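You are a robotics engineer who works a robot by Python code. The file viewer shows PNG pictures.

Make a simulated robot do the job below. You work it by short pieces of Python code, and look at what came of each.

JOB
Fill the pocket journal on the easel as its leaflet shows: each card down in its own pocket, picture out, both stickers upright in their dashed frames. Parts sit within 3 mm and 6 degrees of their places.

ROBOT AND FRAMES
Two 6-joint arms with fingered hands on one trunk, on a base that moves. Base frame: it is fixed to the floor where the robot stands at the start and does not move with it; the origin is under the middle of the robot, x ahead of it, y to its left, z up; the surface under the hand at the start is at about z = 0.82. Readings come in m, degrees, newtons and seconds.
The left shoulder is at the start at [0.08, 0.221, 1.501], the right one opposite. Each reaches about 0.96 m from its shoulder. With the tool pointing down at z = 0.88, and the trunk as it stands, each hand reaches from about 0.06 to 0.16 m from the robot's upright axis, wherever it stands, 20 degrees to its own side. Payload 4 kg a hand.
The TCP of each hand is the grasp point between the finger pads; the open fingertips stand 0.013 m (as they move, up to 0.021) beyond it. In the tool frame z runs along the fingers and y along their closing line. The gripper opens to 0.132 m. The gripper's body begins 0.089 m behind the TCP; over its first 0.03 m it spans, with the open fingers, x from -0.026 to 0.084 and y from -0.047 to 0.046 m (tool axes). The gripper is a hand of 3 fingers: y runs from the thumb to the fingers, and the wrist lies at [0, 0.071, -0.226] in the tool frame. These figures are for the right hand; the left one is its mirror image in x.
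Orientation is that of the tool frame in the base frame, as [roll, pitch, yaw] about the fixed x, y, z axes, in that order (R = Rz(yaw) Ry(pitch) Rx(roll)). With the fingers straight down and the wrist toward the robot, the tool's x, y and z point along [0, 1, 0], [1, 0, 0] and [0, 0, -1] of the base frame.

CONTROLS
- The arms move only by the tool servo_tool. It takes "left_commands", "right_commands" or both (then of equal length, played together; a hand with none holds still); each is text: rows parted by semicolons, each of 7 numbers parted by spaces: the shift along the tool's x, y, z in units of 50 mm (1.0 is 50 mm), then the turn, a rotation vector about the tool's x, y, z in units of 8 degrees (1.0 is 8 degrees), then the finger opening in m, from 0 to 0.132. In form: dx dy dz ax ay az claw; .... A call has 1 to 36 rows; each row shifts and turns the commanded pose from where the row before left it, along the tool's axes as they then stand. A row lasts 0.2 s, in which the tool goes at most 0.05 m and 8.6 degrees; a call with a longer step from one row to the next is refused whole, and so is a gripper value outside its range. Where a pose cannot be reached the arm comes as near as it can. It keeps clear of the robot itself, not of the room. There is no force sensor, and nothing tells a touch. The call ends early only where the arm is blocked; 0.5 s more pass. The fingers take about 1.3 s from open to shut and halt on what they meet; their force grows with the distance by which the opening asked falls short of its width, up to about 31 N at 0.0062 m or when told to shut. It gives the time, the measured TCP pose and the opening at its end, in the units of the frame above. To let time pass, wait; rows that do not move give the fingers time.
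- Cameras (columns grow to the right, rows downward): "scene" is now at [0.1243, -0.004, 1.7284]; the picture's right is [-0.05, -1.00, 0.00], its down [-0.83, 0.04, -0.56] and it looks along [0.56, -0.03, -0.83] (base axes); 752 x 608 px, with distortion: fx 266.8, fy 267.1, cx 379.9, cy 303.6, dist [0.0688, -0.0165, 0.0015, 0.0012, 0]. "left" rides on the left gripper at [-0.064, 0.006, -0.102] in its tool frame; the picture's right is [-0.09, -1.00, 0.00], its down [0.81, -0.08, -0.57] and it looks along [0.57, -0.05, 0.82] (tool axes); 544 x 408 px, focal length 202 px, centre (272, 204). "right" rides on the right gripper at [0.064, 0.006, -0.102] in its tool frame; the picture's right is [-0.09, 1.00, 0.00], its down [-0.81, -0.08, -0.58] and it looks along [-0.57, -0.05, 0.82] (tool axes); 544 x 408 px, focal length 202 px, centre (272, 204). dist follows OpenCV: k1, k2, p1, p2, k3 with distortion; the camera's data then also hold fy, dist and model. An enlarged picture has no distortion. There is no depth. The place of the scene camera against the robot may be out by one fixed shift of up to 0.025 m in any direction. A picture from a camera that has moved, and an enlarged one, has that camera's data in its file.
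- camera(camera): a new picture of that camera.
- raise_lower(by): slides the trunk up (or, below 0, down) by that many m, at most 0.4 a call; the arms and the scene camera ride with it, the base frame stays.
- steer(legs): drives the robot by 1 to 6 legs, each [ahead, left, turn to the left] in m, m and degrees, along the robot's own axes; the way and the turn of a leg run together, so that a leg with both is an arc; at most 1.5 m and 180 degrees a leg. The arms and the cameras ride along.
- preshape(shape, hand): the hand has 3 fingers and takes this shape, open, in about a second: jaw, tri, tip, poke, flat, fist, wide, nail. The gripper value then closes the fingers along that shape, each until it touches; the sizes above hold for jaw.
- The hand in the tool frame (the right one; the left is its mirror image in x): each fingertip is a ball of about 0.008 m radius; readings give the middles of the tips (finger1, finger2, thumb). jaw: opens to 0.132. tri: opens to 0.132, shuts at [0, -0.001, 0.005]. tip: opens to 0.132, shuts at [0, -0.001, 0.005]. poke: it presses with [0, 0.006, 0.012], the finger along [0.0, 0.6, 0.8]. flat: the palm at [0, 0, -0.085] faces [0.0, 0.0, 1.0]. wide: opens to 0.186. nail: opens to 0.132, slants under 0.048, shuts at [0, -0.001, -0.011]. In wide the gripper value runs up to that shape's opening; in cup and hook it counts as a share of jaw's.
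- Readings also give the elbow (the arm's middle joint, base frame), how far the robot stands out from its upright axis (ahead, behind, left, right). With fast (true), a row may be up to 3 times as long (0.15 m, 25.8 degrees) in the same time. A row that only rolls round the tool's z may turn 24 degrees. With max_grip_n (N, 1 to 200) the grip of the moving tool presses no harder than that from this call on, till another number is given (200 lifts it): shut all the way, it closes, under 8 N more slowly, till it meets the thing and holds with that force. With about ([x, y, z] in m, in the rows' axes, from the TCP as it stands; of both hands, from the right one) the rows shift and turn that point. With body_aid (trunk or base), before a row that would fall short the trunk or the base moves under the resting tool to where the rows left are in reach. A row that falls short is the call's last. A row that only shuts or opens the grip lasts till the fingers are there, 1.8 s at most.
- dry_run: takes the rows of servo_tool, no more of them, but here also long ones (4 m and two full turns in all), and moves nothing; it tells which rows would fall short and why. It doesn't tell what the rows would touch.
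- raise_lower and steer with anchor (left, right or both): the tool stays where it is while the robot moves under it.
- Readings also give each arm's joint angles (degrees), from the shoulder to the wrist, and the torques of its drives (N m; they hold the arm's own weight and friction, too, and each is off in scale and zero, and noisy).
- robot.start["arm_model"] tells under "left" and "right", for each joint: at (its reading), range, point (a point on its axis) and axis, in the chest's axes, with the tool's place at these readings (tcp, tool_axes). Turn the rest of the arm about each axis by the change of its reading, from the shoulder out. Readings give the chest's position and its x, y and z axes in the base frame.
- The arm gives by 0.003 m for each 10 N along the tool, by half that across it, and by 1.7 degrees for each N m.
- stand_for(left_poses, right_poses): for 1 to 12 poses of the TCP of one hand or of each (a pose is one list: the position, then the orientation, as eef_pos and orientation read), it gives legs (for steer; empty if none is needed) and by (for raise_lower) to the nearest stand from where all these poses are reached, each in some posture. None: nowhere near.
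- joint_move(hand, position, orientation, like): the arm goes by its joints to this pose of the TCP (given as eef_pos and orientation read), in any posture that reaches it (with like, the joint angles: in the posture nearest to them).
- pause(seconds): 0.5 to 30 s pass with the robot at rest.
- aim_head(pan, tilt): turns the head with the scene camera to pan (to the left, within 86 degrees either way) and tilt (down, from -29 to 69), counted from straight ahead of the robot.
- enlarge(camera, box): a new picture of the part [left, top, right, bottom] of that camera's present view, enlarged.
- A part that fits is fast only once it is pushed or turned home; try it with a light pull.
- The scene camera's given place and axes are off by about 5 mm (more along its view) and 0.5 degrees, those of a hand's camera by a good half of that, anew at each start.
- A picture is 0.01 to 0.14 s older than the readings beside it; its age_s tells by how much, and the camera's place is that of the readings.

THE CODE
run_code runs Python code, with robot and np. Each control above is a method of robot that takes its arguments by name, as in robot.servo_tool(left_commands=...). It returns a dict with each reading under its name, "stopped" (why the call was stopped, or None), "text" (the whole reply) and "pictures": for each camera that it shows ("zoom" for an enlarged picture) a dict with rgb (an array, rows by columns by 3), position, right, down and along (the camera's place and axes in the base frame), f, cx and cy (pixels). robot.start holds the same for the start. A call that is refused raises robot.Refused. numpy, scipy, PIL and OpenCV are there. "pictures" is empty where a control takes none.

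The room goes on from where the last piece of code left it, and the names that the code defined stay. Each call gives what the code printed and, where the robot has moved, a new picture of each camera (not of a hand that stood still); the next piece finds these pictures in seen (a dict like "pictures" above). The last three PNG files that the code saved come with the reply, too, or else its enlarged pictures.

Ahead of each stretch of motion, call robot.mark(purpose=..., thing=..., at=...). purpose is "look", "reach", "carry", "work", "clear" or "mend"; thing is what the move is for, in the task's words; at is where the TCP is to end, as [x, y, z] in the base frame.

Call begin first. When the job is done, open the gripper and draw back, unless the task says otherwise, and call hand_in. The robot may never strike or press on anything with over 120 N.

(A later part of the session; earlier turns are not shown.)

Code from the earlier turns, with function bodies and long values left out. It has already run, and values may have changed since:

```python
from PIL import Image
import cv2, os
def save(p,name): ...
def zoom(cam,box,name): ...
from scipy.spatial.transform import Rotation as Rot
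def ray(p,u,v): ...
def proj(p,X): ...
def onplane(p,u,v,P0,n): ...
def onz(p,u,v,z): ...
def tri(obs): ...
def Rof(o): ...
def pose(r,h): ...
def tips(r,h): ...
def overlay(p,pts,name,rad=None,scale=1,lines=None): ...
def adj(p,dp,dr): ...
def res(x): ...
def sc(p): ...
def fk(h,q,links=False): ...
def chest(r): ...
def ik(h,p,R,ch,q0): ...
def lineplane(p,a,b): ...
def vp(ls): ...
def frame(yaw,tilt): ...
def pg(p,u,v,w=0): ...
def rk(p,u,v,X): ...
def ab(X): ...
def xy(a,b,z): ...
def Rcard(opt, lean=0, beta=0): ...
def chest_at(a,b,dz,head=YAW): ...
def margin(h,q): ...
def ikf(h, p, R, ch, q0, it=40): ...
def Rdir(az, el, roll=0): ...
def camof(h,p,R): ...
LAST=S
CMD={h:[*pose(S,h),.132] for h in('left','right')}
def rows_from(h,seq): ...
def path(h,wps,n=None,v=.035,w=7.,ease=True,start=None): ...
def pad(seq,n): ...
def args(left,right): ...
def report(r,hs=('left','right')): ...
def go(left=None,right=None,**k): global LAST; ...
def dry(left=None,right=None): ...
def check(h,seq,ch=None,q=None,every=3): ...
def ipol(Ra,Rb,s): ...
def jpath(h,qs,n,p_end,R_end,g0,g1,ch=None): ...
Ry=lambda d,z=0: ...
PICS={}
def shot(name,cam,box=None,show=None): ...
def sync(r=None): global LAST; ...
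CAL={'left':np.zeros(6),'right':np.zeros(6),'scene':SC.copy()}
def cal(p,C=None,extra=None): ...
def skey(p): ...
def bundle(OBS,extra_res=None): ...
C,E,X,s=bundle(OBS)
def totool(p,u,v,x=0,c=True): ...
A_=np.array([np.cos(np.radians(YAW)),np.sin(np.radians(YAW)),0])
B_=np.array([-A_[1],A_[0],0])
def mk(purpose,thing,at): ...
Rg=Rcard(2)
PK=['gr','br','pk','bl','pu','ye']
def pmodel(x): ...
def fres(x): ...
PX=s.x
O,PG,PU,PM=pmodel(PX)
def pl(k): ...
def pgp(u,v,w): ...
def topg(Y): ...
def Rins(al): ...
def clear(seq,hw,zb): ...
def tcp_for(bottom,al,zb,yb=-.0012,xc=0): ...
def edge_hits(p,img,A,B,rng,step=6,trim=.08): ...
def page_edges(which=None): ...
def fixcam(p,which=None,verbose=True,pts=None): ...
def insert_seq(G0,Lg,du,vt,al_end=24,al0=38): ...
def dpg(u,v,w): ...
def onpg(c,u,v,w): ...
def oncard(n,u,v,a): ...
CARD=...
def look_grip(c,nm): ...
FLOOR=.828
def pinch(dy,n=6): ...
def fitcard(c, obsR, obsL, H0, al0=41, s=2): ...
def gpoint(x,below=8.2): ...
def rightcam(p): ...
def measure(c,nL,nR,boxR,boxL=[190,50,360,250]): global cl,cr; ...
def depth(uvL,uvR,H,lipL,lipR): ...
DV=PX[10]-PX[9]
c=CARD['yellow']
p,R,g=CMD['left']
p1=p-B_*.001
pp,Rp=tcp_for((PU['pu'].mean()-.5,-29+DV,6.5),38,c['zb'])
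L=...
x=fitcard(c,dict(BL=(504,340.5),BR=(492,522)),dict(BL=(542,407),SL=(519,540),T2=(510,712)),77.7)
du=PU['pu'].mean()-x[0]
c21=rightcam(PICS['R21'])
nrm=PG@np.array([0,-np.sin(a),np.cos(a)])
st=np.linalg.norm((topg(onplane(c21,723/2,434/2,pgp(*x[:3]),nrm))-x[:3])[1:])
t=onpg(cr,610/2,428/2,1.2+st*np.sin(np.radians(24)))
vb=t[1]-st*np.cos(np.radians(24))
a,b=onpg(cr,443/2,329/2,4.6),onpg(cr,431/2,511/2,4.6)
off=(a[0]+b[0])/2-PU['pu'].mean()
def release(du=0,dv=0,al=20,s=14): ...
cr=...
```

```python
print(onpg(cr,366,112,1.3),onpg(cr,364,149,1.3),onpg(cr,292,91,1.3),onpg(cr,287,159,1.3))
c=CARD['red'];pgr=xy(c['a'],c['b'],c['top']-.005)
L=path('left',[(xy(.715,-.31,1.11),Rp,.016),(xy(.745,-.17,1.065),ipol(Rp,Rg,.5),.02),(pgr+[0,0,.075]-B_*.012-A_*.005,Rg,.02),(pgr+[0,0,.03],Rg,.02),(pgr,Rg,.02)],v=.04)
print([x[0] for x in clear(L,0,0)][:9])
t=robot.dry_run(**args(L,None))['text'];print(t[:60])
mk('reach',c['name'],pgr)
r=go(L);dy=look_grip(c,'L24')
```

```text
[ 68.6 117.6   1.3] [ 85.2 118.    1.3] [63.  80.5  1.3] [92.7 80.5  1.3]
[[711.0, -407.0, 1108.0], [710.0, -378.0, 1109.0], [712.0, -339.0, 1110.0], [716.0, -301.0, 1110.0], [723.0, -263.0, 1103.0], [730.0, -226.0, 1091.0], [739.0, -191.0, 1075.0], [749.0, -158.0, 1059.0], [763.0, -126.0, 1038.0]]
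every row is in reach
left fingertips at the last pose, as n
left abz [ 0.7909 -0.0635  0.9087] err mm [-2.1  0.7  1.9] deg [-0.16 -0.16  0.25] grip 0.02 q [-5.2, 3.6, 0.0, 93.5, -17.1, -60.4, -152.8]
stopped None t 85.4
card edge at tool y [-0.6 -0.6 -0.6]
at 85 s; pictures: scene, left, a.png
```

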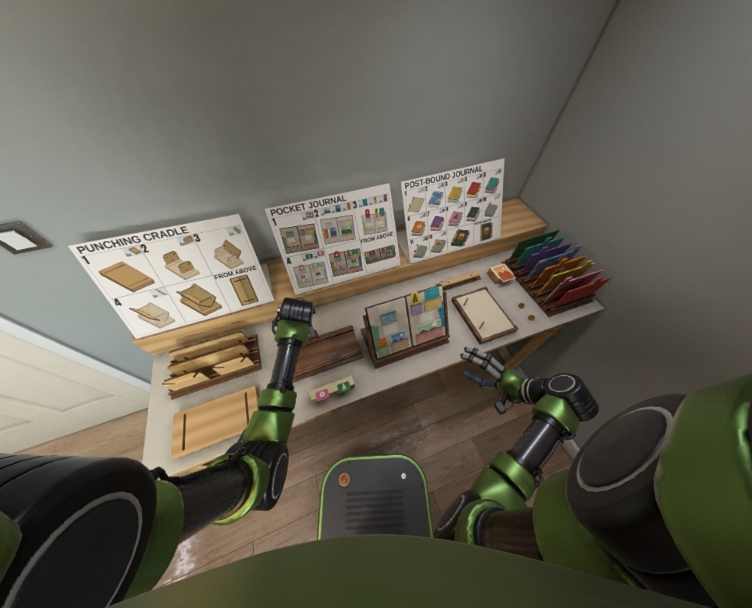

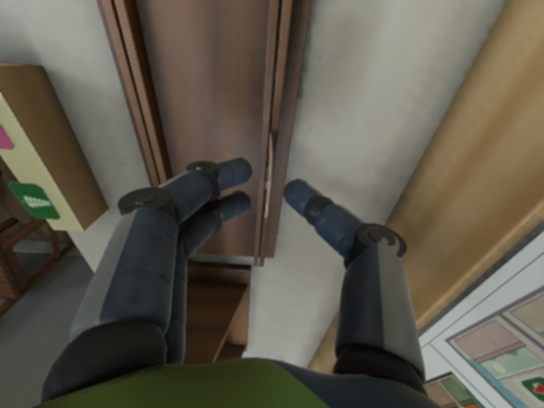

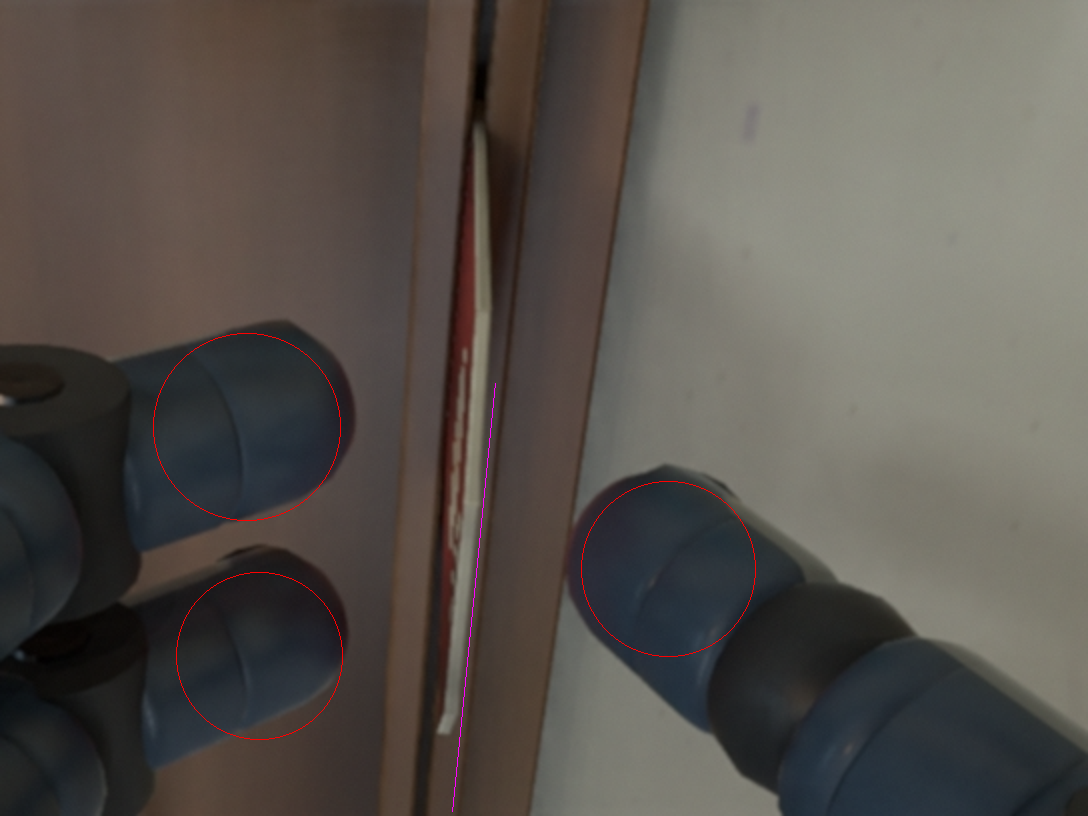

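```python
p1=pinch(dy);c['zb']=c['top']-.005-FLOOR
pp,Rp=tcp_for((PU['bl'].mean(),-29+DV,7),38,c['zb'])
L=path('left',[(p1+[0,0,.028],Rg,0),(p1+[0,0,.095]-A_*.035-B_*.012,ipol(Rg,Rp,.25),0),(xy(.685,-.17,1.07),ipol(Rg,Rp,.85),0),(pp+dpg(-55,0,22),Rp,0),(pp,Rp,0)],v=.04)
for x in clear(L,.0225,c['zb']):print(x)
t=robot.dry_run(**args(L,None))['text'];print(t[:60])
if 'every row is in reach' in t:
    mk('carry',c['name'],pp)
    r=go(L)
    c['nearL']=['pu','gr','bl','br']
    measure(c,'L25','R25',[285,60,395,145],[170,30,380,240])
```

```text
left abz [ 0.7905 -0.0632  0.9087] err mm [-2.6  0.9  1.9] deg [-0.16 -0.16  0.25] grip 0.0001 q [-5.1, 3.6, 0.0, 93.6, -17.0, -60.5, -152.8]
stopped None t 86.9
[[-0.012, 0.0066, 0.0052], [0.0121, 0.0069, 0.0051], [-0.0005, -0.0074, 0.0036]]
([793.0, -65.0, 916.0], [None, None, None, None, None])
([792.0, -65.0, 943.0], [None, None, None, None, None])
([776.0, -69.0, 977.0], [None, None, None, None, None])
([755.0, -78.0, 1005.0], [None, None, None, None, None])
([735.0, -96.0, 1026.0], [None, None, None, None, None])
([712.0, -122.0, 1045.0], [None, None, None, None, None])
([693.0, -151.0, 1061.0], [None, None, None, None, None])
([682.0, -182.0, 1076.0], [None, None, None, None, None])
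([679.0, -216.0, 1092.0], [None, None, None, None, None])
([681.0, -252.0, 1103.0], [None, 30, None, None, None])
([687.0, -286.0, 1102.0], [24, 24, None, None, None])
([697.0, -311.0, 1096.0], [12, 12, None, None, None])
([701.0, -319.0, 1093.0], [7, 7, None, None, None])
every row is in reach
left fingertips at the last pose, as n
left abz [ 0.7011 -0.3207  1.0963] err mm [ 0.4 -1.2  3.4] deg [-0.    0.01  0.14] grip 0.0001 q [-40.7, 21.8, 0.0, 99.3, -39.6, -91.1, -132.6]
stopped None t 90.5
right cam [ 0.01 -0.    0.01] [ 0.   -0.   -0.08]
cam fix [ 1.8  0.  -0. ] [0.09 0.29 0.02] n 163 med px 0.4763450023074919
by reading [-42.2  89.9   8.7] [-42.2 153.   61.5]
by reading [ 2.8 90.   8.6] [  2.8 153.1  61.4]
pocket [-47.8408   5.917 ] -20.961922990613147
at 91 s; pictures: scene, left, a.png, b.png
```

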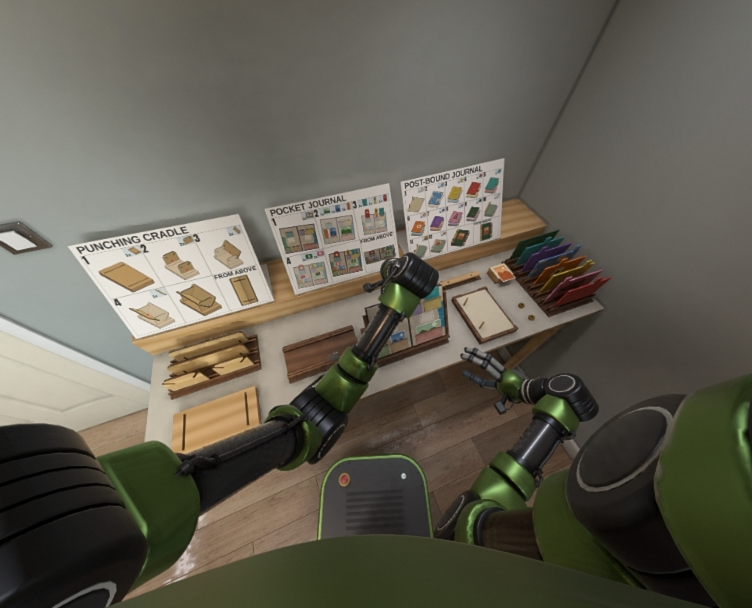

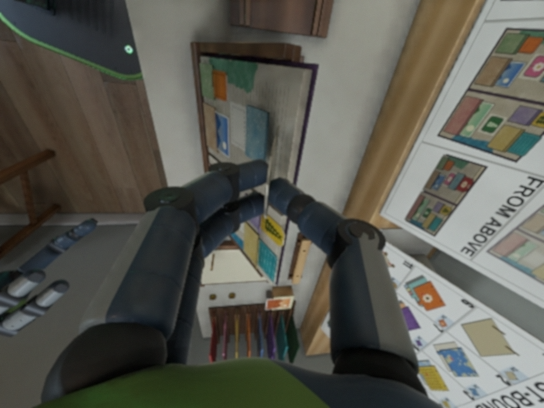

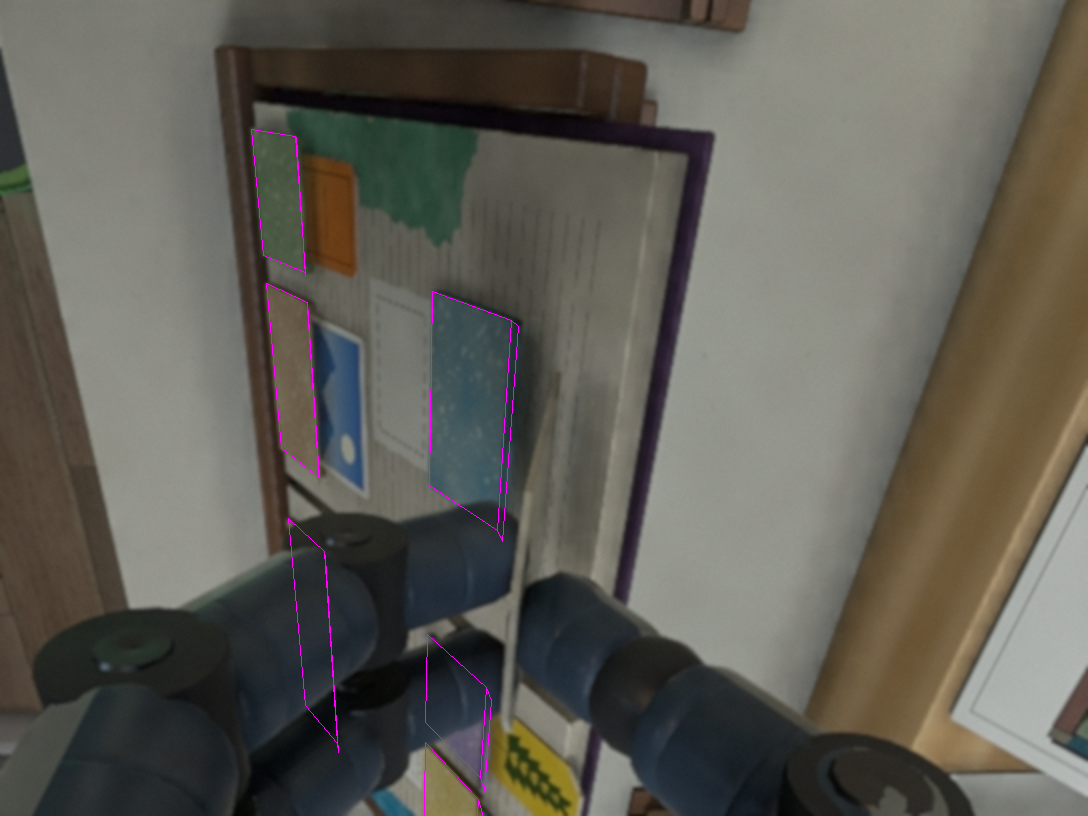

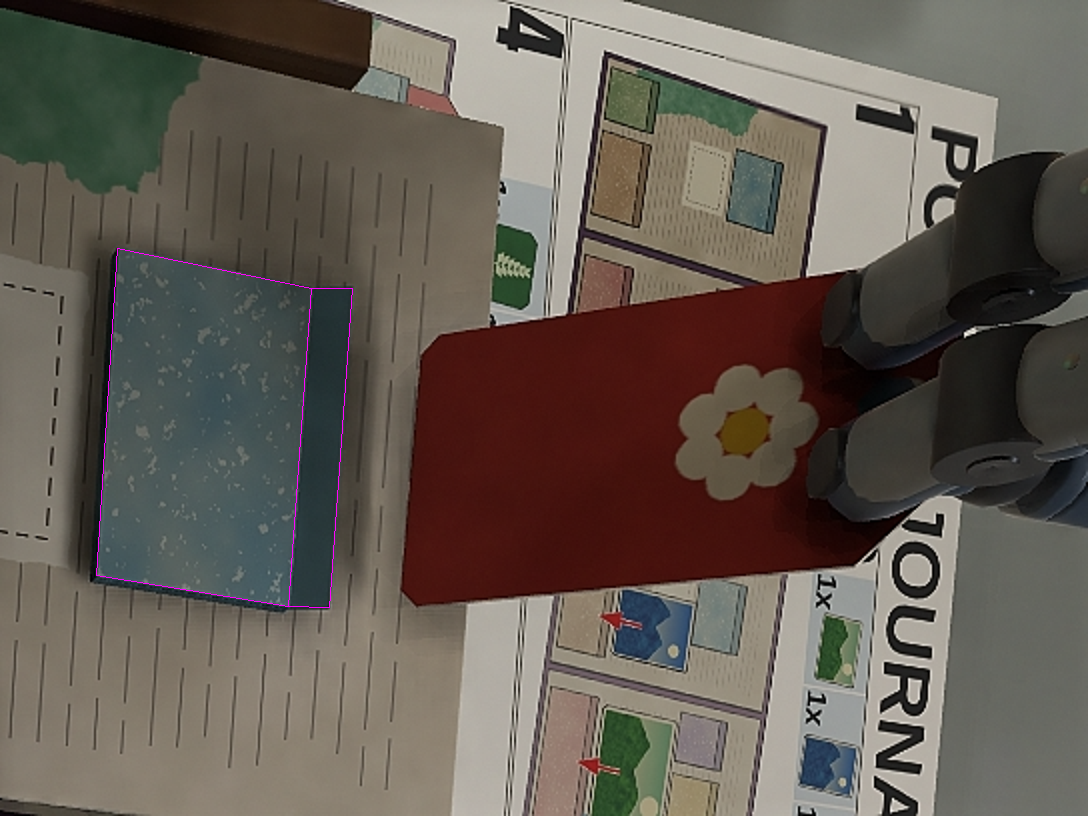

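```python
c['extra']=lambda W,H:dict(SL=(-W,H-11.7),SR=(W,H-11.7),T2=(11.5,H),FL=(0,H-30.2))
x=fitcard(c,dict(BL=(422,338),BR=(400,607),SR=(853,565),FL=(745,430)),dict(BL=(556,372),SL=(528,490),T2=(506,728)),83.8)
du=PU['bl'].mean()-x[0];print(du)
if abs(du)<5:
    G0,Lg=gpoint(x,9.5)
    r=go(insert_seq(G0,Lg,du-(.8 if du<1 else 0.2),-44.6+DV))
    measure(c,'L26','R26',[285,60,395,145],[170,30,380,240])
```

```text
bottom middle [-19.2  92.1   5.1] angle [42.   0.8 -0.2] H 83.5 res [ 0.1  0.6 -0.2 -1.2  1.3 -0.7 -1.1  1.3 -0.3 -0.3  0.1  0.5 -0.1 -0.9]
-1.7556959947719228
left abz [ 0.7177 -0.3151  1.0757] err mm [-0.6  1.7  1.7] deg [0.03 0.24 0.24] grip 0.0001 q [-38.8, 21.4, 0.0, 96.3, -38.6, -87.5, -131.7]
stopped None t 92.6
right cam [0.03 0.01 0.01] [ 0.   -0.   -0.06]
cam fix [ 0.3 -1.2  0. ] [ 0.04 -0.01  0.08] n 156 med px 0.3944382405111111
by reading [-48.   80.2 -15.7] [-47.8 143.5  36.8]
by reading [ -3.   80.2 -15.9] [ -2.8 143.5  36.6]
pocket [-47.8408   5.917 ] -20.961922990613147
at 93 s; pictures: scene, left, a.png, b.png
```

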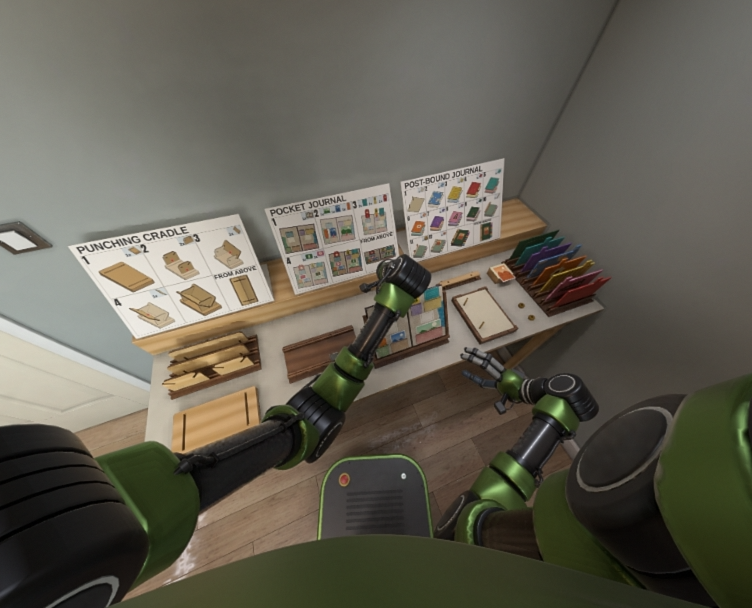

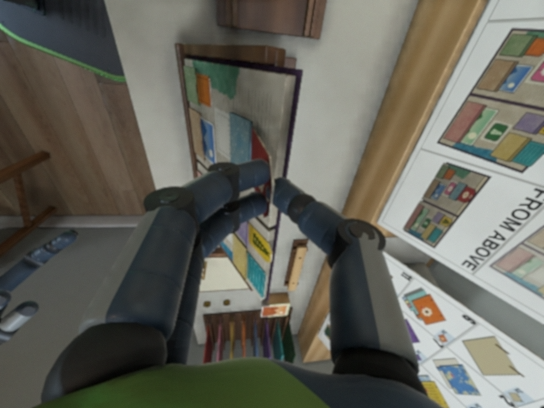

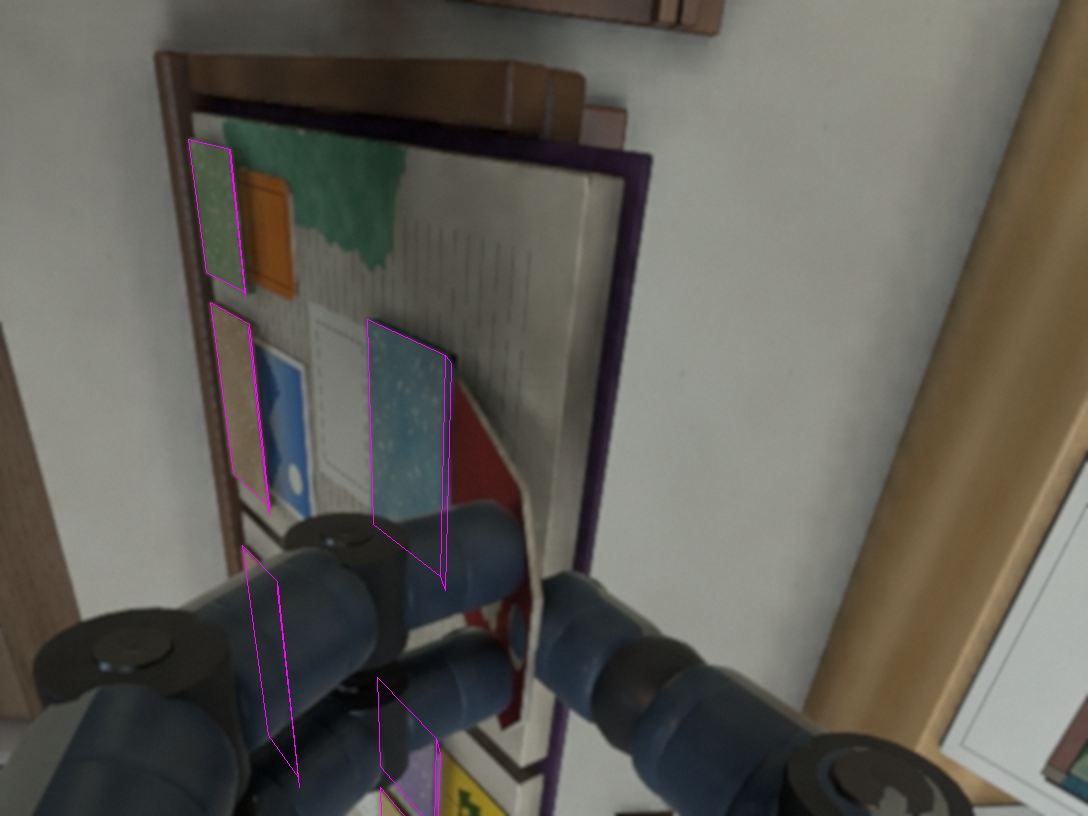

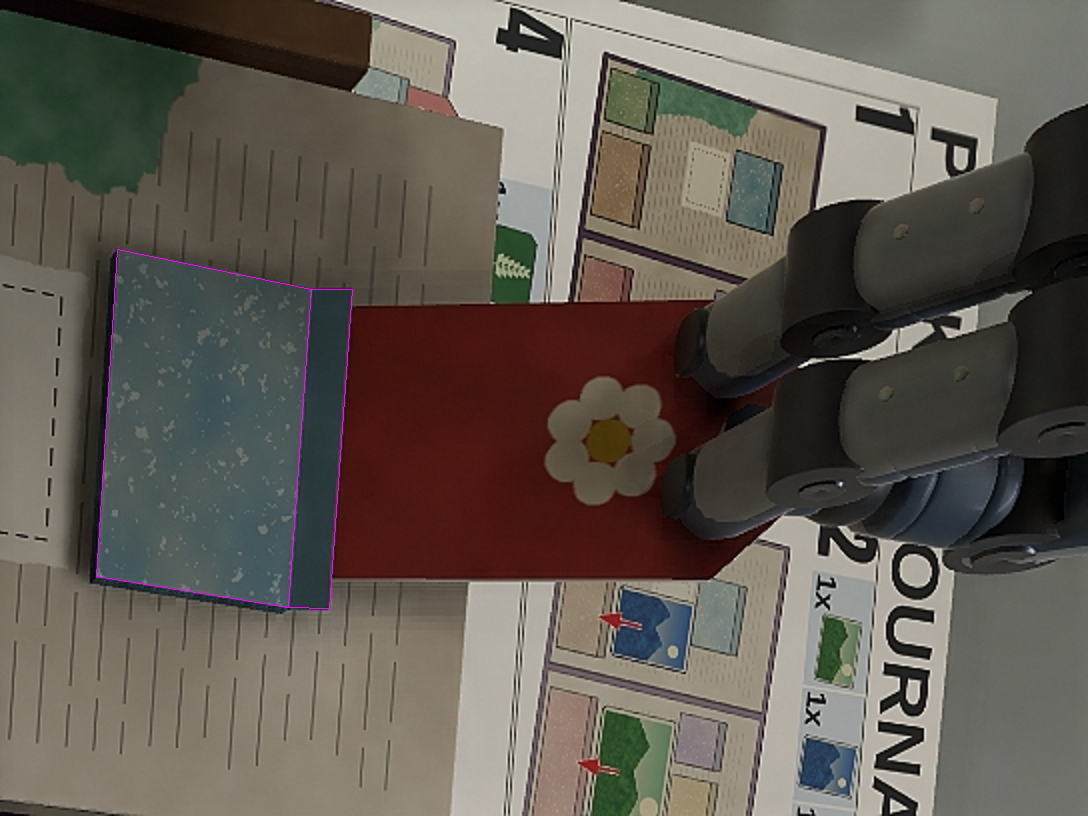

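```python
st=53.3;t=onpg(cr,608/2,440/2,1.2+st*np.sin(np.radians(24)));vb=t[1]-st*np.cos(np.radians(24));print(t,vb-DV)
a,b=onpg(cr,352/2,306/2,4.6),onpg(cr,331/2,578/2,4.6);off=(a[0]+b[0])/2-PU['bl'].mean();print(a,b,off)
if abs(off)<2.8 and vb-DV<-41.5:
    release(-off*1.3,min(0,-44.4-(vb-DV)) if vb-DV>-43.4 else 0,s=16)
    shot('R27','right',[190,35,375,235],'c.png');cr=rightcam(PICS['R27'])
```

```text
[-22.5 118.8  22.9] -45.93080807918332
[-45.6  78.8   4.6] [ 0.4 78.6  4.6] -1.6380770093868549
left abz [ 0.7124 -0.3151  1.1132] err mm [0.4 2.2 0.9] deg [-0.04  0.11  0.24] grip 0.0103 q [-39.3, 23.2, 0.0, 100.3, -39.0, -92.2, -135.0]
stopped None t 95.6
right cam [-0.29 -0.02  0.27] [ 0.   -0.   -0.11]
at 96 s; pictures: scene, left, c.png
```

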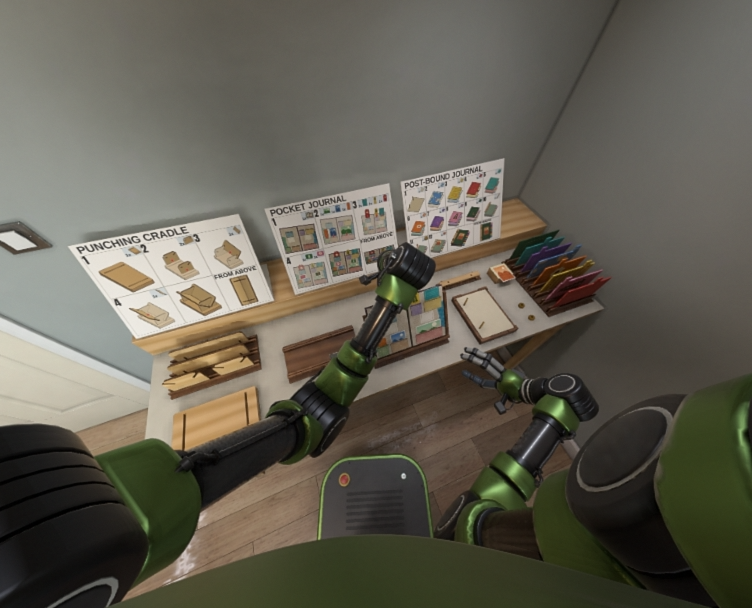

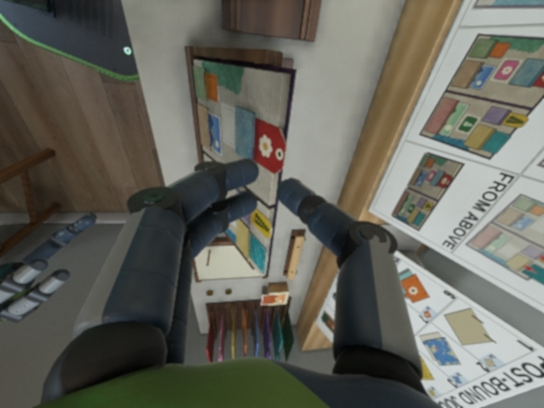

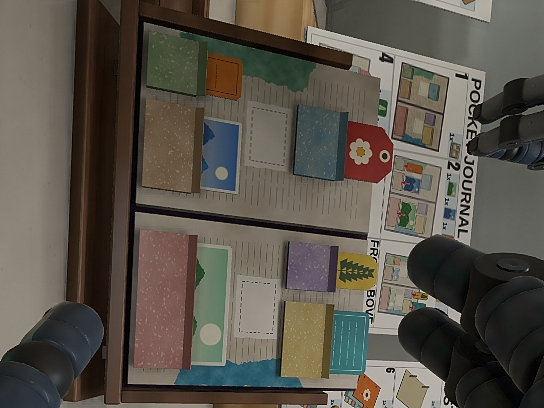

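```python
shot('L27','left',[410,25,544,170],'a.png')
def rectify(c,img,u0=-100,u1=190,v0=-90,v1=130,s=3.5,w=1.3):
    U,V=np.meshgrid(np.arange(u0,u1,1/s),np.arange(v1,v0,-1/s));Y=O+np.stack([U,V,U*0+w],-1).reshape(-1,3)@PG.T/1000
    uv=proj(c,Y).reshape(*U.shape,2).astype(np.float32);return cv2.remap(img,uv[...,0],uv[...,1],cv2.INTER_CUBIC)
Image.fromarray(rectify(cr,PICS['R27']['rgb'])).save('b.png')
print(onpg(cr,393,141,1.3),onpg(cr,390,169,1.3),onpg(cr,348,122,1.3),onpg(cr,344,178,1.3))
Image.fromarray(PICS['R1r']['rgb']).crop((190,20,260,280)).resize((280,1040),Image.LANCZOS).rotate(90,expand=True).save('c.png')
```

```text
[-34.4 123.4   1.3] [-11.1 122.7   1.3] [-42.5  80.6   1.3] [ 2.5 80.7  1.3]
at 96 s; pictures: a.png, b.png, c.png
```

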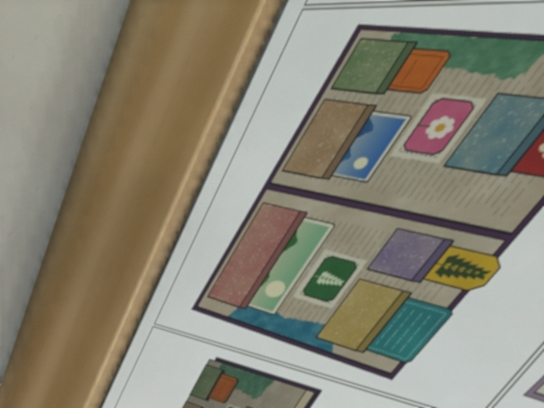

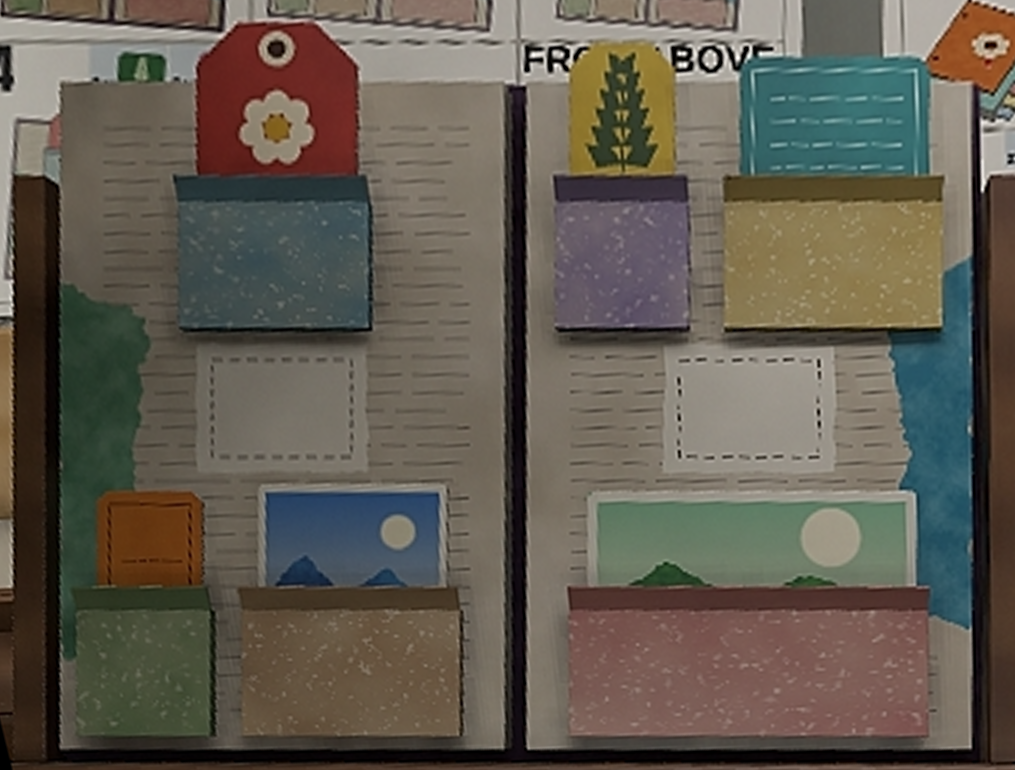

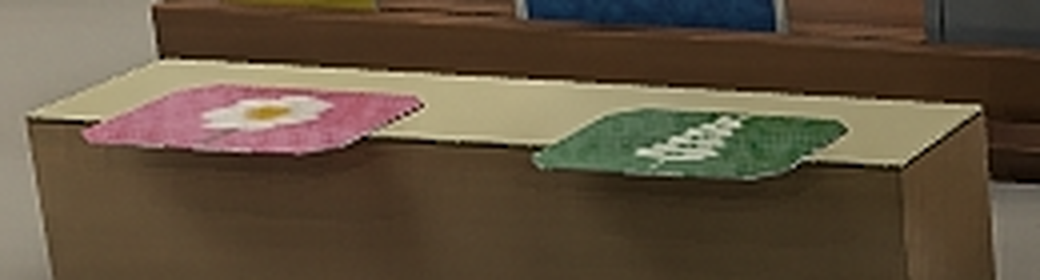

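```python
def onblk(n,u,v,z): 
    p=PICS[n];return ab(onz(cal(p,CAL,E.get(skey(p))),u,v,z)*1000).round(1)
print([ab(X[k]*1000).round(1) for k in('blkFL','blkFR','blkBL','blkBR','pflower')])
zs=.8592
print('pink',[onblk('L1s',*uv,zs) for uv in((235,75),(296,80),(305,94),(294,184),(282,195),(228,191),(219,181),(225,85))])
print('green',[onblk('L1s',*uv,zs) for uv in((221,265),(272,268),(281,277),(271,345),(262,352),(216,350),(209,342),(213,272))])
print('green',[onblk('L2s',*uv,zs) for uv in((123,210),(184,217),(199,234),(232,331),(225,341),(168,337),(160,330),(115,223))])
def Rst(al):
    # right hand with a sticker at al degrees to the page, thumb beneath
    a=np.radians(al);z=PG[:,1]*np.cos(a)-PG[:,2]*np.sin(a);y=PG[:,1]*np.sin(a)+PG[:,2]*np.cos(a)
    return np.stack([np.cross(y,z),y,z],1)
UC=dict(pink=-PX[11]/2,green=PX[13]-PX[11]/2);print(UC,PX[12])
TS=[(xy(.568,-.052,.859),Rdir(0,0)),(xy(.568,-.122,.859),Rdir(0,0)),(xy(.53,-.052,.859),Rdir(0,0)),(xy(.568,-.052,.90),Rdir(0,-12))]+[(pgp(u,6,20),Rst(43)) for u in UC.values()]+[(pgp(UC['pink'],-20,60),Rst(43))]
def eul(R): return [float(x) for x in Rot.from_matrix(R).as_euler('xyz',degrees=True)]
r=robot.stand_for(right_poses=[[float(x) for x in p]+eul(R) for p,R in TS]);print(r['text'][:600])
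cc,CC=chest(LAST);print(cc,LAST['robot x, y, heading'])
def segd(p,q,c,z0=0.3,z1=1.6):
    return min(np.linalg.norm((p+(q-p)*t-c)[:2]) for t in np.linspace(0,1,8))
for dx,dy,dz,hd in[(0,0,0,0),(-.1,0,-.1,0),(-.15,0,-.15,0),(-.2,0,-.2,0),(-.15,.05,-.15,0),(-.1,.1,-.15,0),(-.15,0,-.15,18),(-.15,-.05,-.2,18),(-.1,0,-.2,18)]:
    ch=(cc+[dx,dy,dz],Rot.from_euler('z',hd,degrees=True).as_matrix());print(dx,dy,dz,hd)
    for p,R in TS[:1]+TS[2:6]:
        q,e=ikf('right',p,R,ch,[0,-10,0,80,0,-30,0]);P=[ch[0]+ch[1]@x for x in fk('right',q,True)[2]]
        print('   ',q.round(0),round(e,1),'forearm from axis',round(segd(P[2],P[4],ch[0]),3),'elbow',ab(P[2]).round(2))
```

```text
[array([581.8, -17.2, 858.6]), array([ 581.7, -156.7,  858.4]), array([611.1, -16.7, 858.3]), array([ 611. , -156.1,  859. ]), array([586.8, -51.5, 859.9])]
pink [array([573.9, -31.8, 859.2]), array([595. , -31.5, 859.2]), array([598.7, -35.7, 859.2]), array([599. , -67.2, 859.2]), array([595. , -71.8, 859.2]), array([574.5, -72.1, 859.2]), array([570.8, -68.7, 859.2]), array([570.7, -35.3, 859.2])]
green [array([ 573.9, -102.5,  859.2]), array([ 594.6, -101.9,  859.2]), array([ 598.7, -105.6,  859.2]), array([ 598.2, -138.1,  859.2]), array([ 594.7, -142.1,  859.2]), array([ 574.4, -142.9,  859.2]), array([ 571.1, -139.1,  859.2]), array([ 570.8, -105.9,  859.2])]
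green [array([ 574.6, -101.8,  859.2]), array([ 594.5, -102. ,  859.2]), array([ 597.6, -106.7,  859.2]), array([ 597.8, -137.7,  859.2]), array([ 593.9, -141.5,  859.2]), array([ 572.9, -142. ,  859.2]), array([ 570.9, -139.7,  859.2]), array([ 570.1, -105.9,  859.2])]
{'pink': np.float64(-20.27498894204766), 'green': np.float64(114.23151634361076)} 28.090332328368284
legs: [[0.0, 0.075, 0.0]]
by: -0.1
[ 0.2213 -0.0216  1.501 ] [0.2171, -0.0188, -0.2]
0 0 0 0
    [-82.  -3.   0.  65. -59. -53.  98.] 0.0 forearm from axis 0.108 elbow [ 0.22 -0.31  1.13]
    [-88.  -5.   0.  67. -58. -58. 102.] 0.2 forearm from axis 0.083 elbow [ 0.21 -0.32  1.12]
    [-78.  -8.   0.  86. -37. -62.  73.] 0.0 forearm from axis 0.12 elbow [ 0.2  -0.34  1.12]
    [-19. -17.   0.  82.   7.   2.  -7.] 0.1 forearm from axis 0.234 elbow [ 0.13 -0.32  1.13]
    [ 13. -12.   0.  78.  85. -29. -98.] 0.1 forearm from axis 0.214 elbow [ 0.17 -0.3   1.13]
-0.1 0 -0.1 0
    [-64.  -6.   0.  86. -45. -51.  66.] 0.0 forearm from axis 0.166 elbow [ 0.11 -0.29  1.02]
    [-69.  -9.   0.  89. -47. -54.  71.] 0.0 forearm from axis 0.15 elbow [ 0.1  -0.31  1.03]
    [-62.  -5.   0. 100. -27. -68.  48.] 0.0 forearm from axis 0.171 elbow [ 0.11 -0.29  1.02]
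    [-13.  -9.   0.  93.  17. -18. -18.] 0.1 forearm from axis 0.232 elbow [ 0.09 -0.29  1.03]
    [ 10.  -3.   0.  87.  54. -32. -62.] 0.2 forearm from axis 0.242 elbow [ 0.13 -0.3   1.02]
-0.15 0 -0.15 0
    [-57.  -3.   0.  92. -37. -52.  52.] 0.0 forearm from axis 0.185 elbow [ 0.08 -0.27  0.97]
    [-61.  -8.   0.  96. -39. -55.  56.] 0.0 forearm from axis 0.175 elbow [ 0.06 -0.28  0.97]
    [-55.  -1.   0. 104. -23. -72.  38.] 0.0 forearm from axis 0.189 elbow [ 0.09 -0.26  0.98]
    [-11.  -3.   0.  95.  15. -27. -16.] 0.2 forearm from axis 0.237 elbow [ 0.08 -0.28  0.98]
    [  8.   3.   0.  88.  45. -36. -50.] 0.0 forearm from axis 0.266 elbow [ 0.12 -0.3   0.98]
-0.2 0 -0.2 0
    [-51.   1.   0.  96. -30. -56.  41.] 0.0 forearm from axis 0.199 elbow [ 0.05 -0.24  0.93]
    [-54.  -4.   0. 101. -32. -58.  44.] 0.0 forearm from axis 0.192 elbow [ 0.03 -0.25  0.92]
    [-49.   5.   0. 106. -19. -78.  30.] 0.0 forearm from axis 0.202 elbow [ 0.08 -0.22  0.93]
    [-10.   5.   0.  95.  14. -34. -15.] 0.0 forearm from axis 0.254 elbow [ 0.09 -0.27  0.93]
    [  7.  11.   0.  87.  38. -40. -42.] 0.0 forearm from axis 0.298 elbow [ 0.12 -0.31  0.94]
-0.15 0.05 -0.15 0
    [-52. -10.   0.  98. -34. -49.  47.] 0.0 forearm from axis 0.196 elbow [ 0.06 -0.24  0.98]
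    [-56. -14.   0. 102. -37. -52.  52.] 0.0 forearm from axis 0.186 elbow [ 0.04 -0.26  0.98]
    [-50.  -7.   0. 110. -20. -71.  33.] 0.0 forearm from axis 0.2 elbow [ 0.07 -0.23  0.97]
    [ -3.  -4.   0.  96.  29. -30. -32.] 0.1 forearm from axis 0.238 elbow [ 0.09 -0.23  0.97]
    [ 15.   5.   0.  86.  51. -41. -58.] 0.0 forearm from axis 0.279 elbow [ 0.14 -0.27  0.98]
-0.1 0.1 -0.15 0
    [-54. -20.   0. 107. -36. -49.  51.] 0.0 forearm from axis 0.192 elbow [ 0.07 -0.25  0.99]
    [-60. -25.   0. 110. -40. -52.  58.] 0.0 forearm from axis 0.177 elbow [ 0.05 -0.28  0.99]
    [-51. -18.   0. 120. -21. -70.  35.] 0.0 forearm from axis 0.197 elbow [ 0.08 -0.24  0.98]
    [  6. -11.   0. 103.  41. -35. -46.] 0.0 forearm from axis 0.221 elbow [ 0.11 -0.18  0.98]
    [ 24.   0.   0.  92.  56. -49. -64.] 0.0 forearm from axis 0.263 elbow [ 0.17 -0.22  0.98]
-0.15 0 -0.15 18
    [-46. -13.   0. 101. -41. -57.  59.] 0.0 forearm from axis 0.208 elbow [ 0.1  -0.3   0.98]
    [-52. -17.   0. 104. -44. -60.  65.] 0.0 forearm from axis 0.196 elbow [ 0.09 -0.32  0.98]
    [-43. -11.   0. 114. -26. -75.  44.] 0.0 forearm from axis 0.213 elbow [ 0.11 -0.29  0.98]
    [ 11. -13.   0. 105.  23. -28. -25.] 0.1 forearm from axis 0.213 elbow [ 0.09 -0.25  0.98]
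    [ 34.  -5.   0.  98.  50. -42. -56.] 0.0 forearm from axis 0.236 elbow [ 0.14 -0.27  0.97]
-0.15 -0.05 -0.2 18
    [-50.  -6.   0. 103. -40. -66.  56.] 0.0 forearm from axis 0.202 elbow [ 0.12 -0.31  0.92]
    [-55. -10.   0. 107. -42. -69.  60.] 0.1 forearm from axis 0.19 elbow [ 0.11 -0.33  0.93]
    [-47.  -2.   0. 114. -27. -84.  43.] 0.0 forearm from axis 0.206 elbow [ 0.14 -0.3   0.93]
    [  2. -12.   0. 112.   3. -34.  -4.] 0.0 forearm from axis 0.223 elbow [ 0.08 -0.31  0.93]
    [ 25.  -7.   0. 108.  36. -42. -39.] 0.0 forearm from axis 0.229 elbow [ 0.12 -0.31  0.92]
-0.1 0 -0.2 18
    [-55. -16.   0. 112. -42. -69.  61.] 0.0 forearm from axis 0.188 elbow [ 0.15 -0.33  0.93]
    [-62. -19.   0. 115. -45. -73.  67.] 0.0 forearm from axis 0.17 elbow [ 0.14 -0.36  0.93]
    [-52. -12.   0. 124. -29. -86.  47.] 0.0 forearm from axis 0.197 elbow [ 0.16 -0.31  0.93]
    [ 10. -21.   0. 120.  17. -33. -18.] 0.0 forearm from axis 0.205 elbow [ 0.09 -0.26  0.94]
    [ 36. -12.   0. 113.  46. -49. -51.] 0.0 forearm from axis 0.199 elbow [ 0.15 -0.25  0.93]
at 96 s; pictures: scene
```

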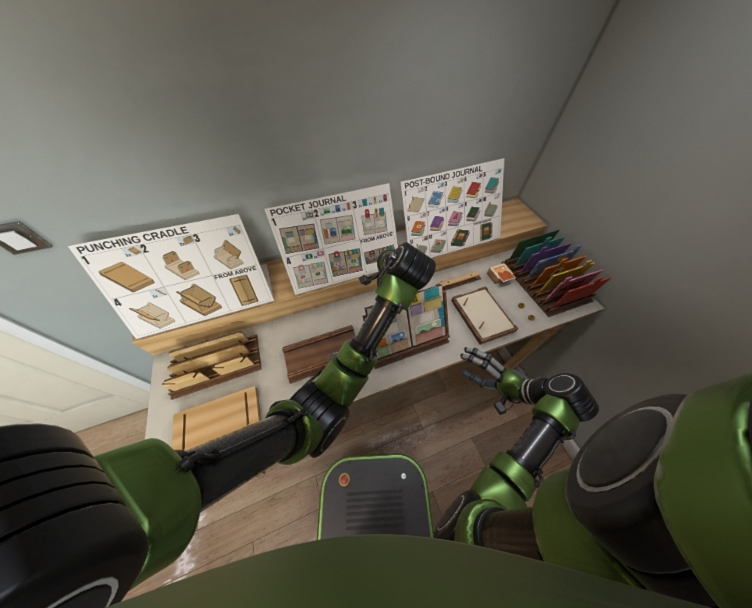

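```python
print(totool(PICS['L4'],173,230,-.0225),totool(PICS['L4'],66,287,-.0235),totool(PICS['L4'],322,305,-.004))
def balls(segs):
    P=[];Rr=[]
    for a,b,r0,r1 in segs:
        a,b=np.array(a,float),np.array(b,float);n=max(2,int(np.linalg.norm(b-a)/6)+1)
        for t in np.linspace(0,1,n):P.append(a+(b-a)*t);Rr.append(r0+(r1-r0)*t)
    return np.array(P)/1000,np.array(Rr)/1000
def body(s): return [((0,-22,-105),(0,22,-105),28,28),((0,-15,-130),(0,22,-130),32,32),((0,25,-170),(0,71,-226),45,55),((64*s,6,-102),(64*s,6,-110),22,22),((28*s,6,-120),(64*s,6,-110),10,10)]
def jawsegs(s,g=0):
    h=g*500;S_=[((0,-7.5-h,4.4),(0,-19-h*.85,-12),8,9.5),((0,-19-h*.85,-12),(0,-37.5-h*.5,-42),9.5,11.5),((0,-37.5-h*.5,-42),(0,-32,-89),11.5,13)]
    for x in(-12,12): S_+=[((x,7.5+h,5),(x,24+h*.85,-7),8,10),((x,24+h*.85,-7),(x,42+h*.5,-36),10,12),((x,42+h*.5,-36),(x,32,-89),12,13)]
    return S_+body(s)
pokesegs=[((0,1,5.6),(0,-11,-10.4),8,9.5),((0,-11,-10.4),(0,-33,-41),9.5,11.5),((0,-33,-41),(0,-32,-89),11.5,13)]+[sg for x in(-12,12) for sg in(((x,32,-89),(x,56,-48),13,12),((x,56,-48),(x,20,-45),12,11))]+body(-1)
HR=balls(jawsegs(1,.004));HP=balls(pokesegs)
def pageclear(Y,Rr):
    Q=(Y-O)@PG*1000;d=np.where((Q[:,1]<135)&(Q[:,0]>-110)&(Q[:,0]<200),Q[:,2],np.where(Q[:,1]>=135,np.hypot(Q[:,1]-125,np.maximum(Q[:,2],0)),99))
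    for k in PK:
        vb=PX[9] if k in PK[:3] else PX[10]
        for lo,hi in(([PU[k][0],vb,0],[PU[k][1],vb+35.6,3.1]),([PU[k][0],vb+39,0],[PU[k][1],vb+42,5.7])):
            d=np.minimum(d,np.linalg.norm(np.maximum(0,np.maximum(np.array(lo)-Q,Q-np.array(hi))),axis=1))
    return d-Rr*1000
def stick_tcp(uc,al,vt=28,Lc=25,w0=.3):
    R=Rst(al);return pgp(uc,vt,w0)-R[:,2]*(Lc+4.6)/1000,R
for al in(40,42,44,46):
    p,R=stick_tcp(0,al);d=pageclear(p+HR[0]@R.T,HR[1]);print(al,d.min().round(1),(HR[0][d.argmin()]*1000).round(0),d[0].round(1))
import itertools
def pinpose(ball,tilt,az,roll):
    t,a=np.radians([tilt,az]);z=-(PG@np.array([np.sin(t)*np.cos(a),np.sin(t)*np.sin(a),np.cos(t)]))
    y=-PG[:,1]-z*(-PG[:,1]@z);y/=np.linalg.norm(y)
    R=np.stack([np.cross(y,z),y,z],1)@Rot.from_euler('z',roll,degrees=True).as_matrix()
    return pgp(*ball)-R@np.array([0,.001,.0056]),R
res_=[]
pr_,Rr_=stick_tcp(UC['green'],44);YR=pr_+HR[0]@Rr_.T
for tilt,az,roll in itertools.product(range(10,70,10),range(0,200,20),range(-180,180,20)):
    p,R=pinpose((UC['green'],27,11.3),tilt,az,roll);Y=p+HP[0]@R.T
    dp=pageclear(Y,HP[1]);dh=(np.linalg.norm(Y[:,None]-YR[None],axis=2)-HP[1][:,None]-HR[1][None]).min(1)*1000
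    res_.append((round(min(dp[4:].min(),dh[2:].min()),1),round(dp[4:].min(),1),round(dh.min(),1),round(dh[4:].min(),1),tilt,az,roll))
res_.sort(reverse=True)
for x in res_[:40]:print([float(y) for y in x])
```

```text
[-22.5     23.6916 -15.9957] [-23.5     37.3852 -44.8151] [ -4.     -16.3774 -17.0775]
40 -1.8 [  0. -31. -30.] 1.2
42 0.5 [  0. -31. -30.] 2.1
44 2.8 [  0. -31. -30.] 3.0
46 3.8 [  0. -10.   4.] 3.8
[7.7, 7.7, 4.3, 10.4, 50.0, 120.0, 40.0]
[7.7, 7.7, 4.3, 10.4, 50.0, 60.0, -40.0]
[7.2, 10.8, 4.3, 9.7, 50.0, 40.0, -40.0]
[7.2, 9.7, 4.3, 9.7, 50.0, 140.0, 40.0]
[6.5, 6.5, 4.3, 12.4, 60.0, 60.0, -40.0]
[6.2, 6.2, 4.3, 12.5, 60.0, 40.0, -20.0]
[5.9, 6.8, 4.1, 9.2, 50.0, 80.0, -60.0]
[5.9, 6.7, 4.1, 9.2, 50.0, 100.0, 60.0]
[5.5, 10.9, 3.9, 8.3, 50.0, 120.0, 60.0]
[5.5, 10.9, 3.9, 8.3, 50.0, 60.0, -60.0]
[5.4, 7.8, 3.8, 8.6, 60.0, 20.0, -20.0]
[5.2, 7.7, 4.3, 5.2, 50.0, 140.0, 20.0]
[5.2, 7.7, 4.3, 5.2, 50.0, 40.0, -20.0]
[4.9, 4.9, 4.3, 10.4, 60.0, 80.0, -60.0]
[4.8, 4.8, 4.3, 7.0, 60.0, 20.0, 0.0]
[4.7, 8.8, 3.5, 6.5, 40.0, 80.0, -60.0]
[4.7, 8.7, 3.5, 6.5, 40.0, 100.0, 60.0]
[4.7, 4.7, 4.3, 6.1, 50.0, 120.0, 20.0]
[4.7, 4.7, 4.3, 6.1, 50.0, 60.0, -20.0]
[4.4, 11.9, 3.3, 6.6, 40.0, 120.0, 60.0]
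[4.4, 11.9, 3.3, 6.6, 40.0, 60.0, -60.0]
[4.2, 10.1, 3.7, 4.2, 50.0, 20.0, -20.0]
[4.2, 5.5, 3.1, 7.0, 50.0, 100.0, -80.0]
[4.2, 5.1, 3.1, 7.0, 50.0, 80.0, 80.0]
[4.1, 14.5, 3.1, 5.6, 40.0, 140.0, 60.0]
[4.1, 14.5, 3.1, 5.6, 40.0, 40.0, -60.0]
[4.1, 6.5, 3.1, 5.9, 50.0, 160.0, 40.0]
[4.1, 6.5, 3.1, 5.9, 50.0, 20.0, -40.0]
[3.8, 3.8, 4.3, 9.7, 50.0, 100.0, 40.0]
[3.8, 3.8, 4.3, 9.7, 50.0, 80.0, -40.0]
[3.8, 3.8, 3.8, 7.4, 50.0, 140.0, 60.0]
[3.8, 3.8, 3.8, 7.4, 50.0, 40.0, -60.0]
[3.8, 3.8, 3.7, 4.2, 50.0, 160.0, 20.0]
[3.6, 10.0, 2.8, 6.1, 50.0, 80.0, -80.0]
[3.6, 9.8, 2.8, 6.1, 50.0, 100.0, 80.0]
[3.6, 5.3, 2.8, 6.2, 60.0, 100.0, -100.0]
[3.6, 5.0, 2.8, 6.2, 60.0, 80.0, 100.0]
[3.4, 3.7, 2.8, 4.9, 50.0, 120.0, 80.0]
[3.4, 3.7, 2.8, 4.9, 50.0, 60.0, -80.0]
[3.2, 3.2, 4.3, 10.2, 50.0, 100.0, -60.0]
at 96 s; pictures: none, as the robot has not moved
```

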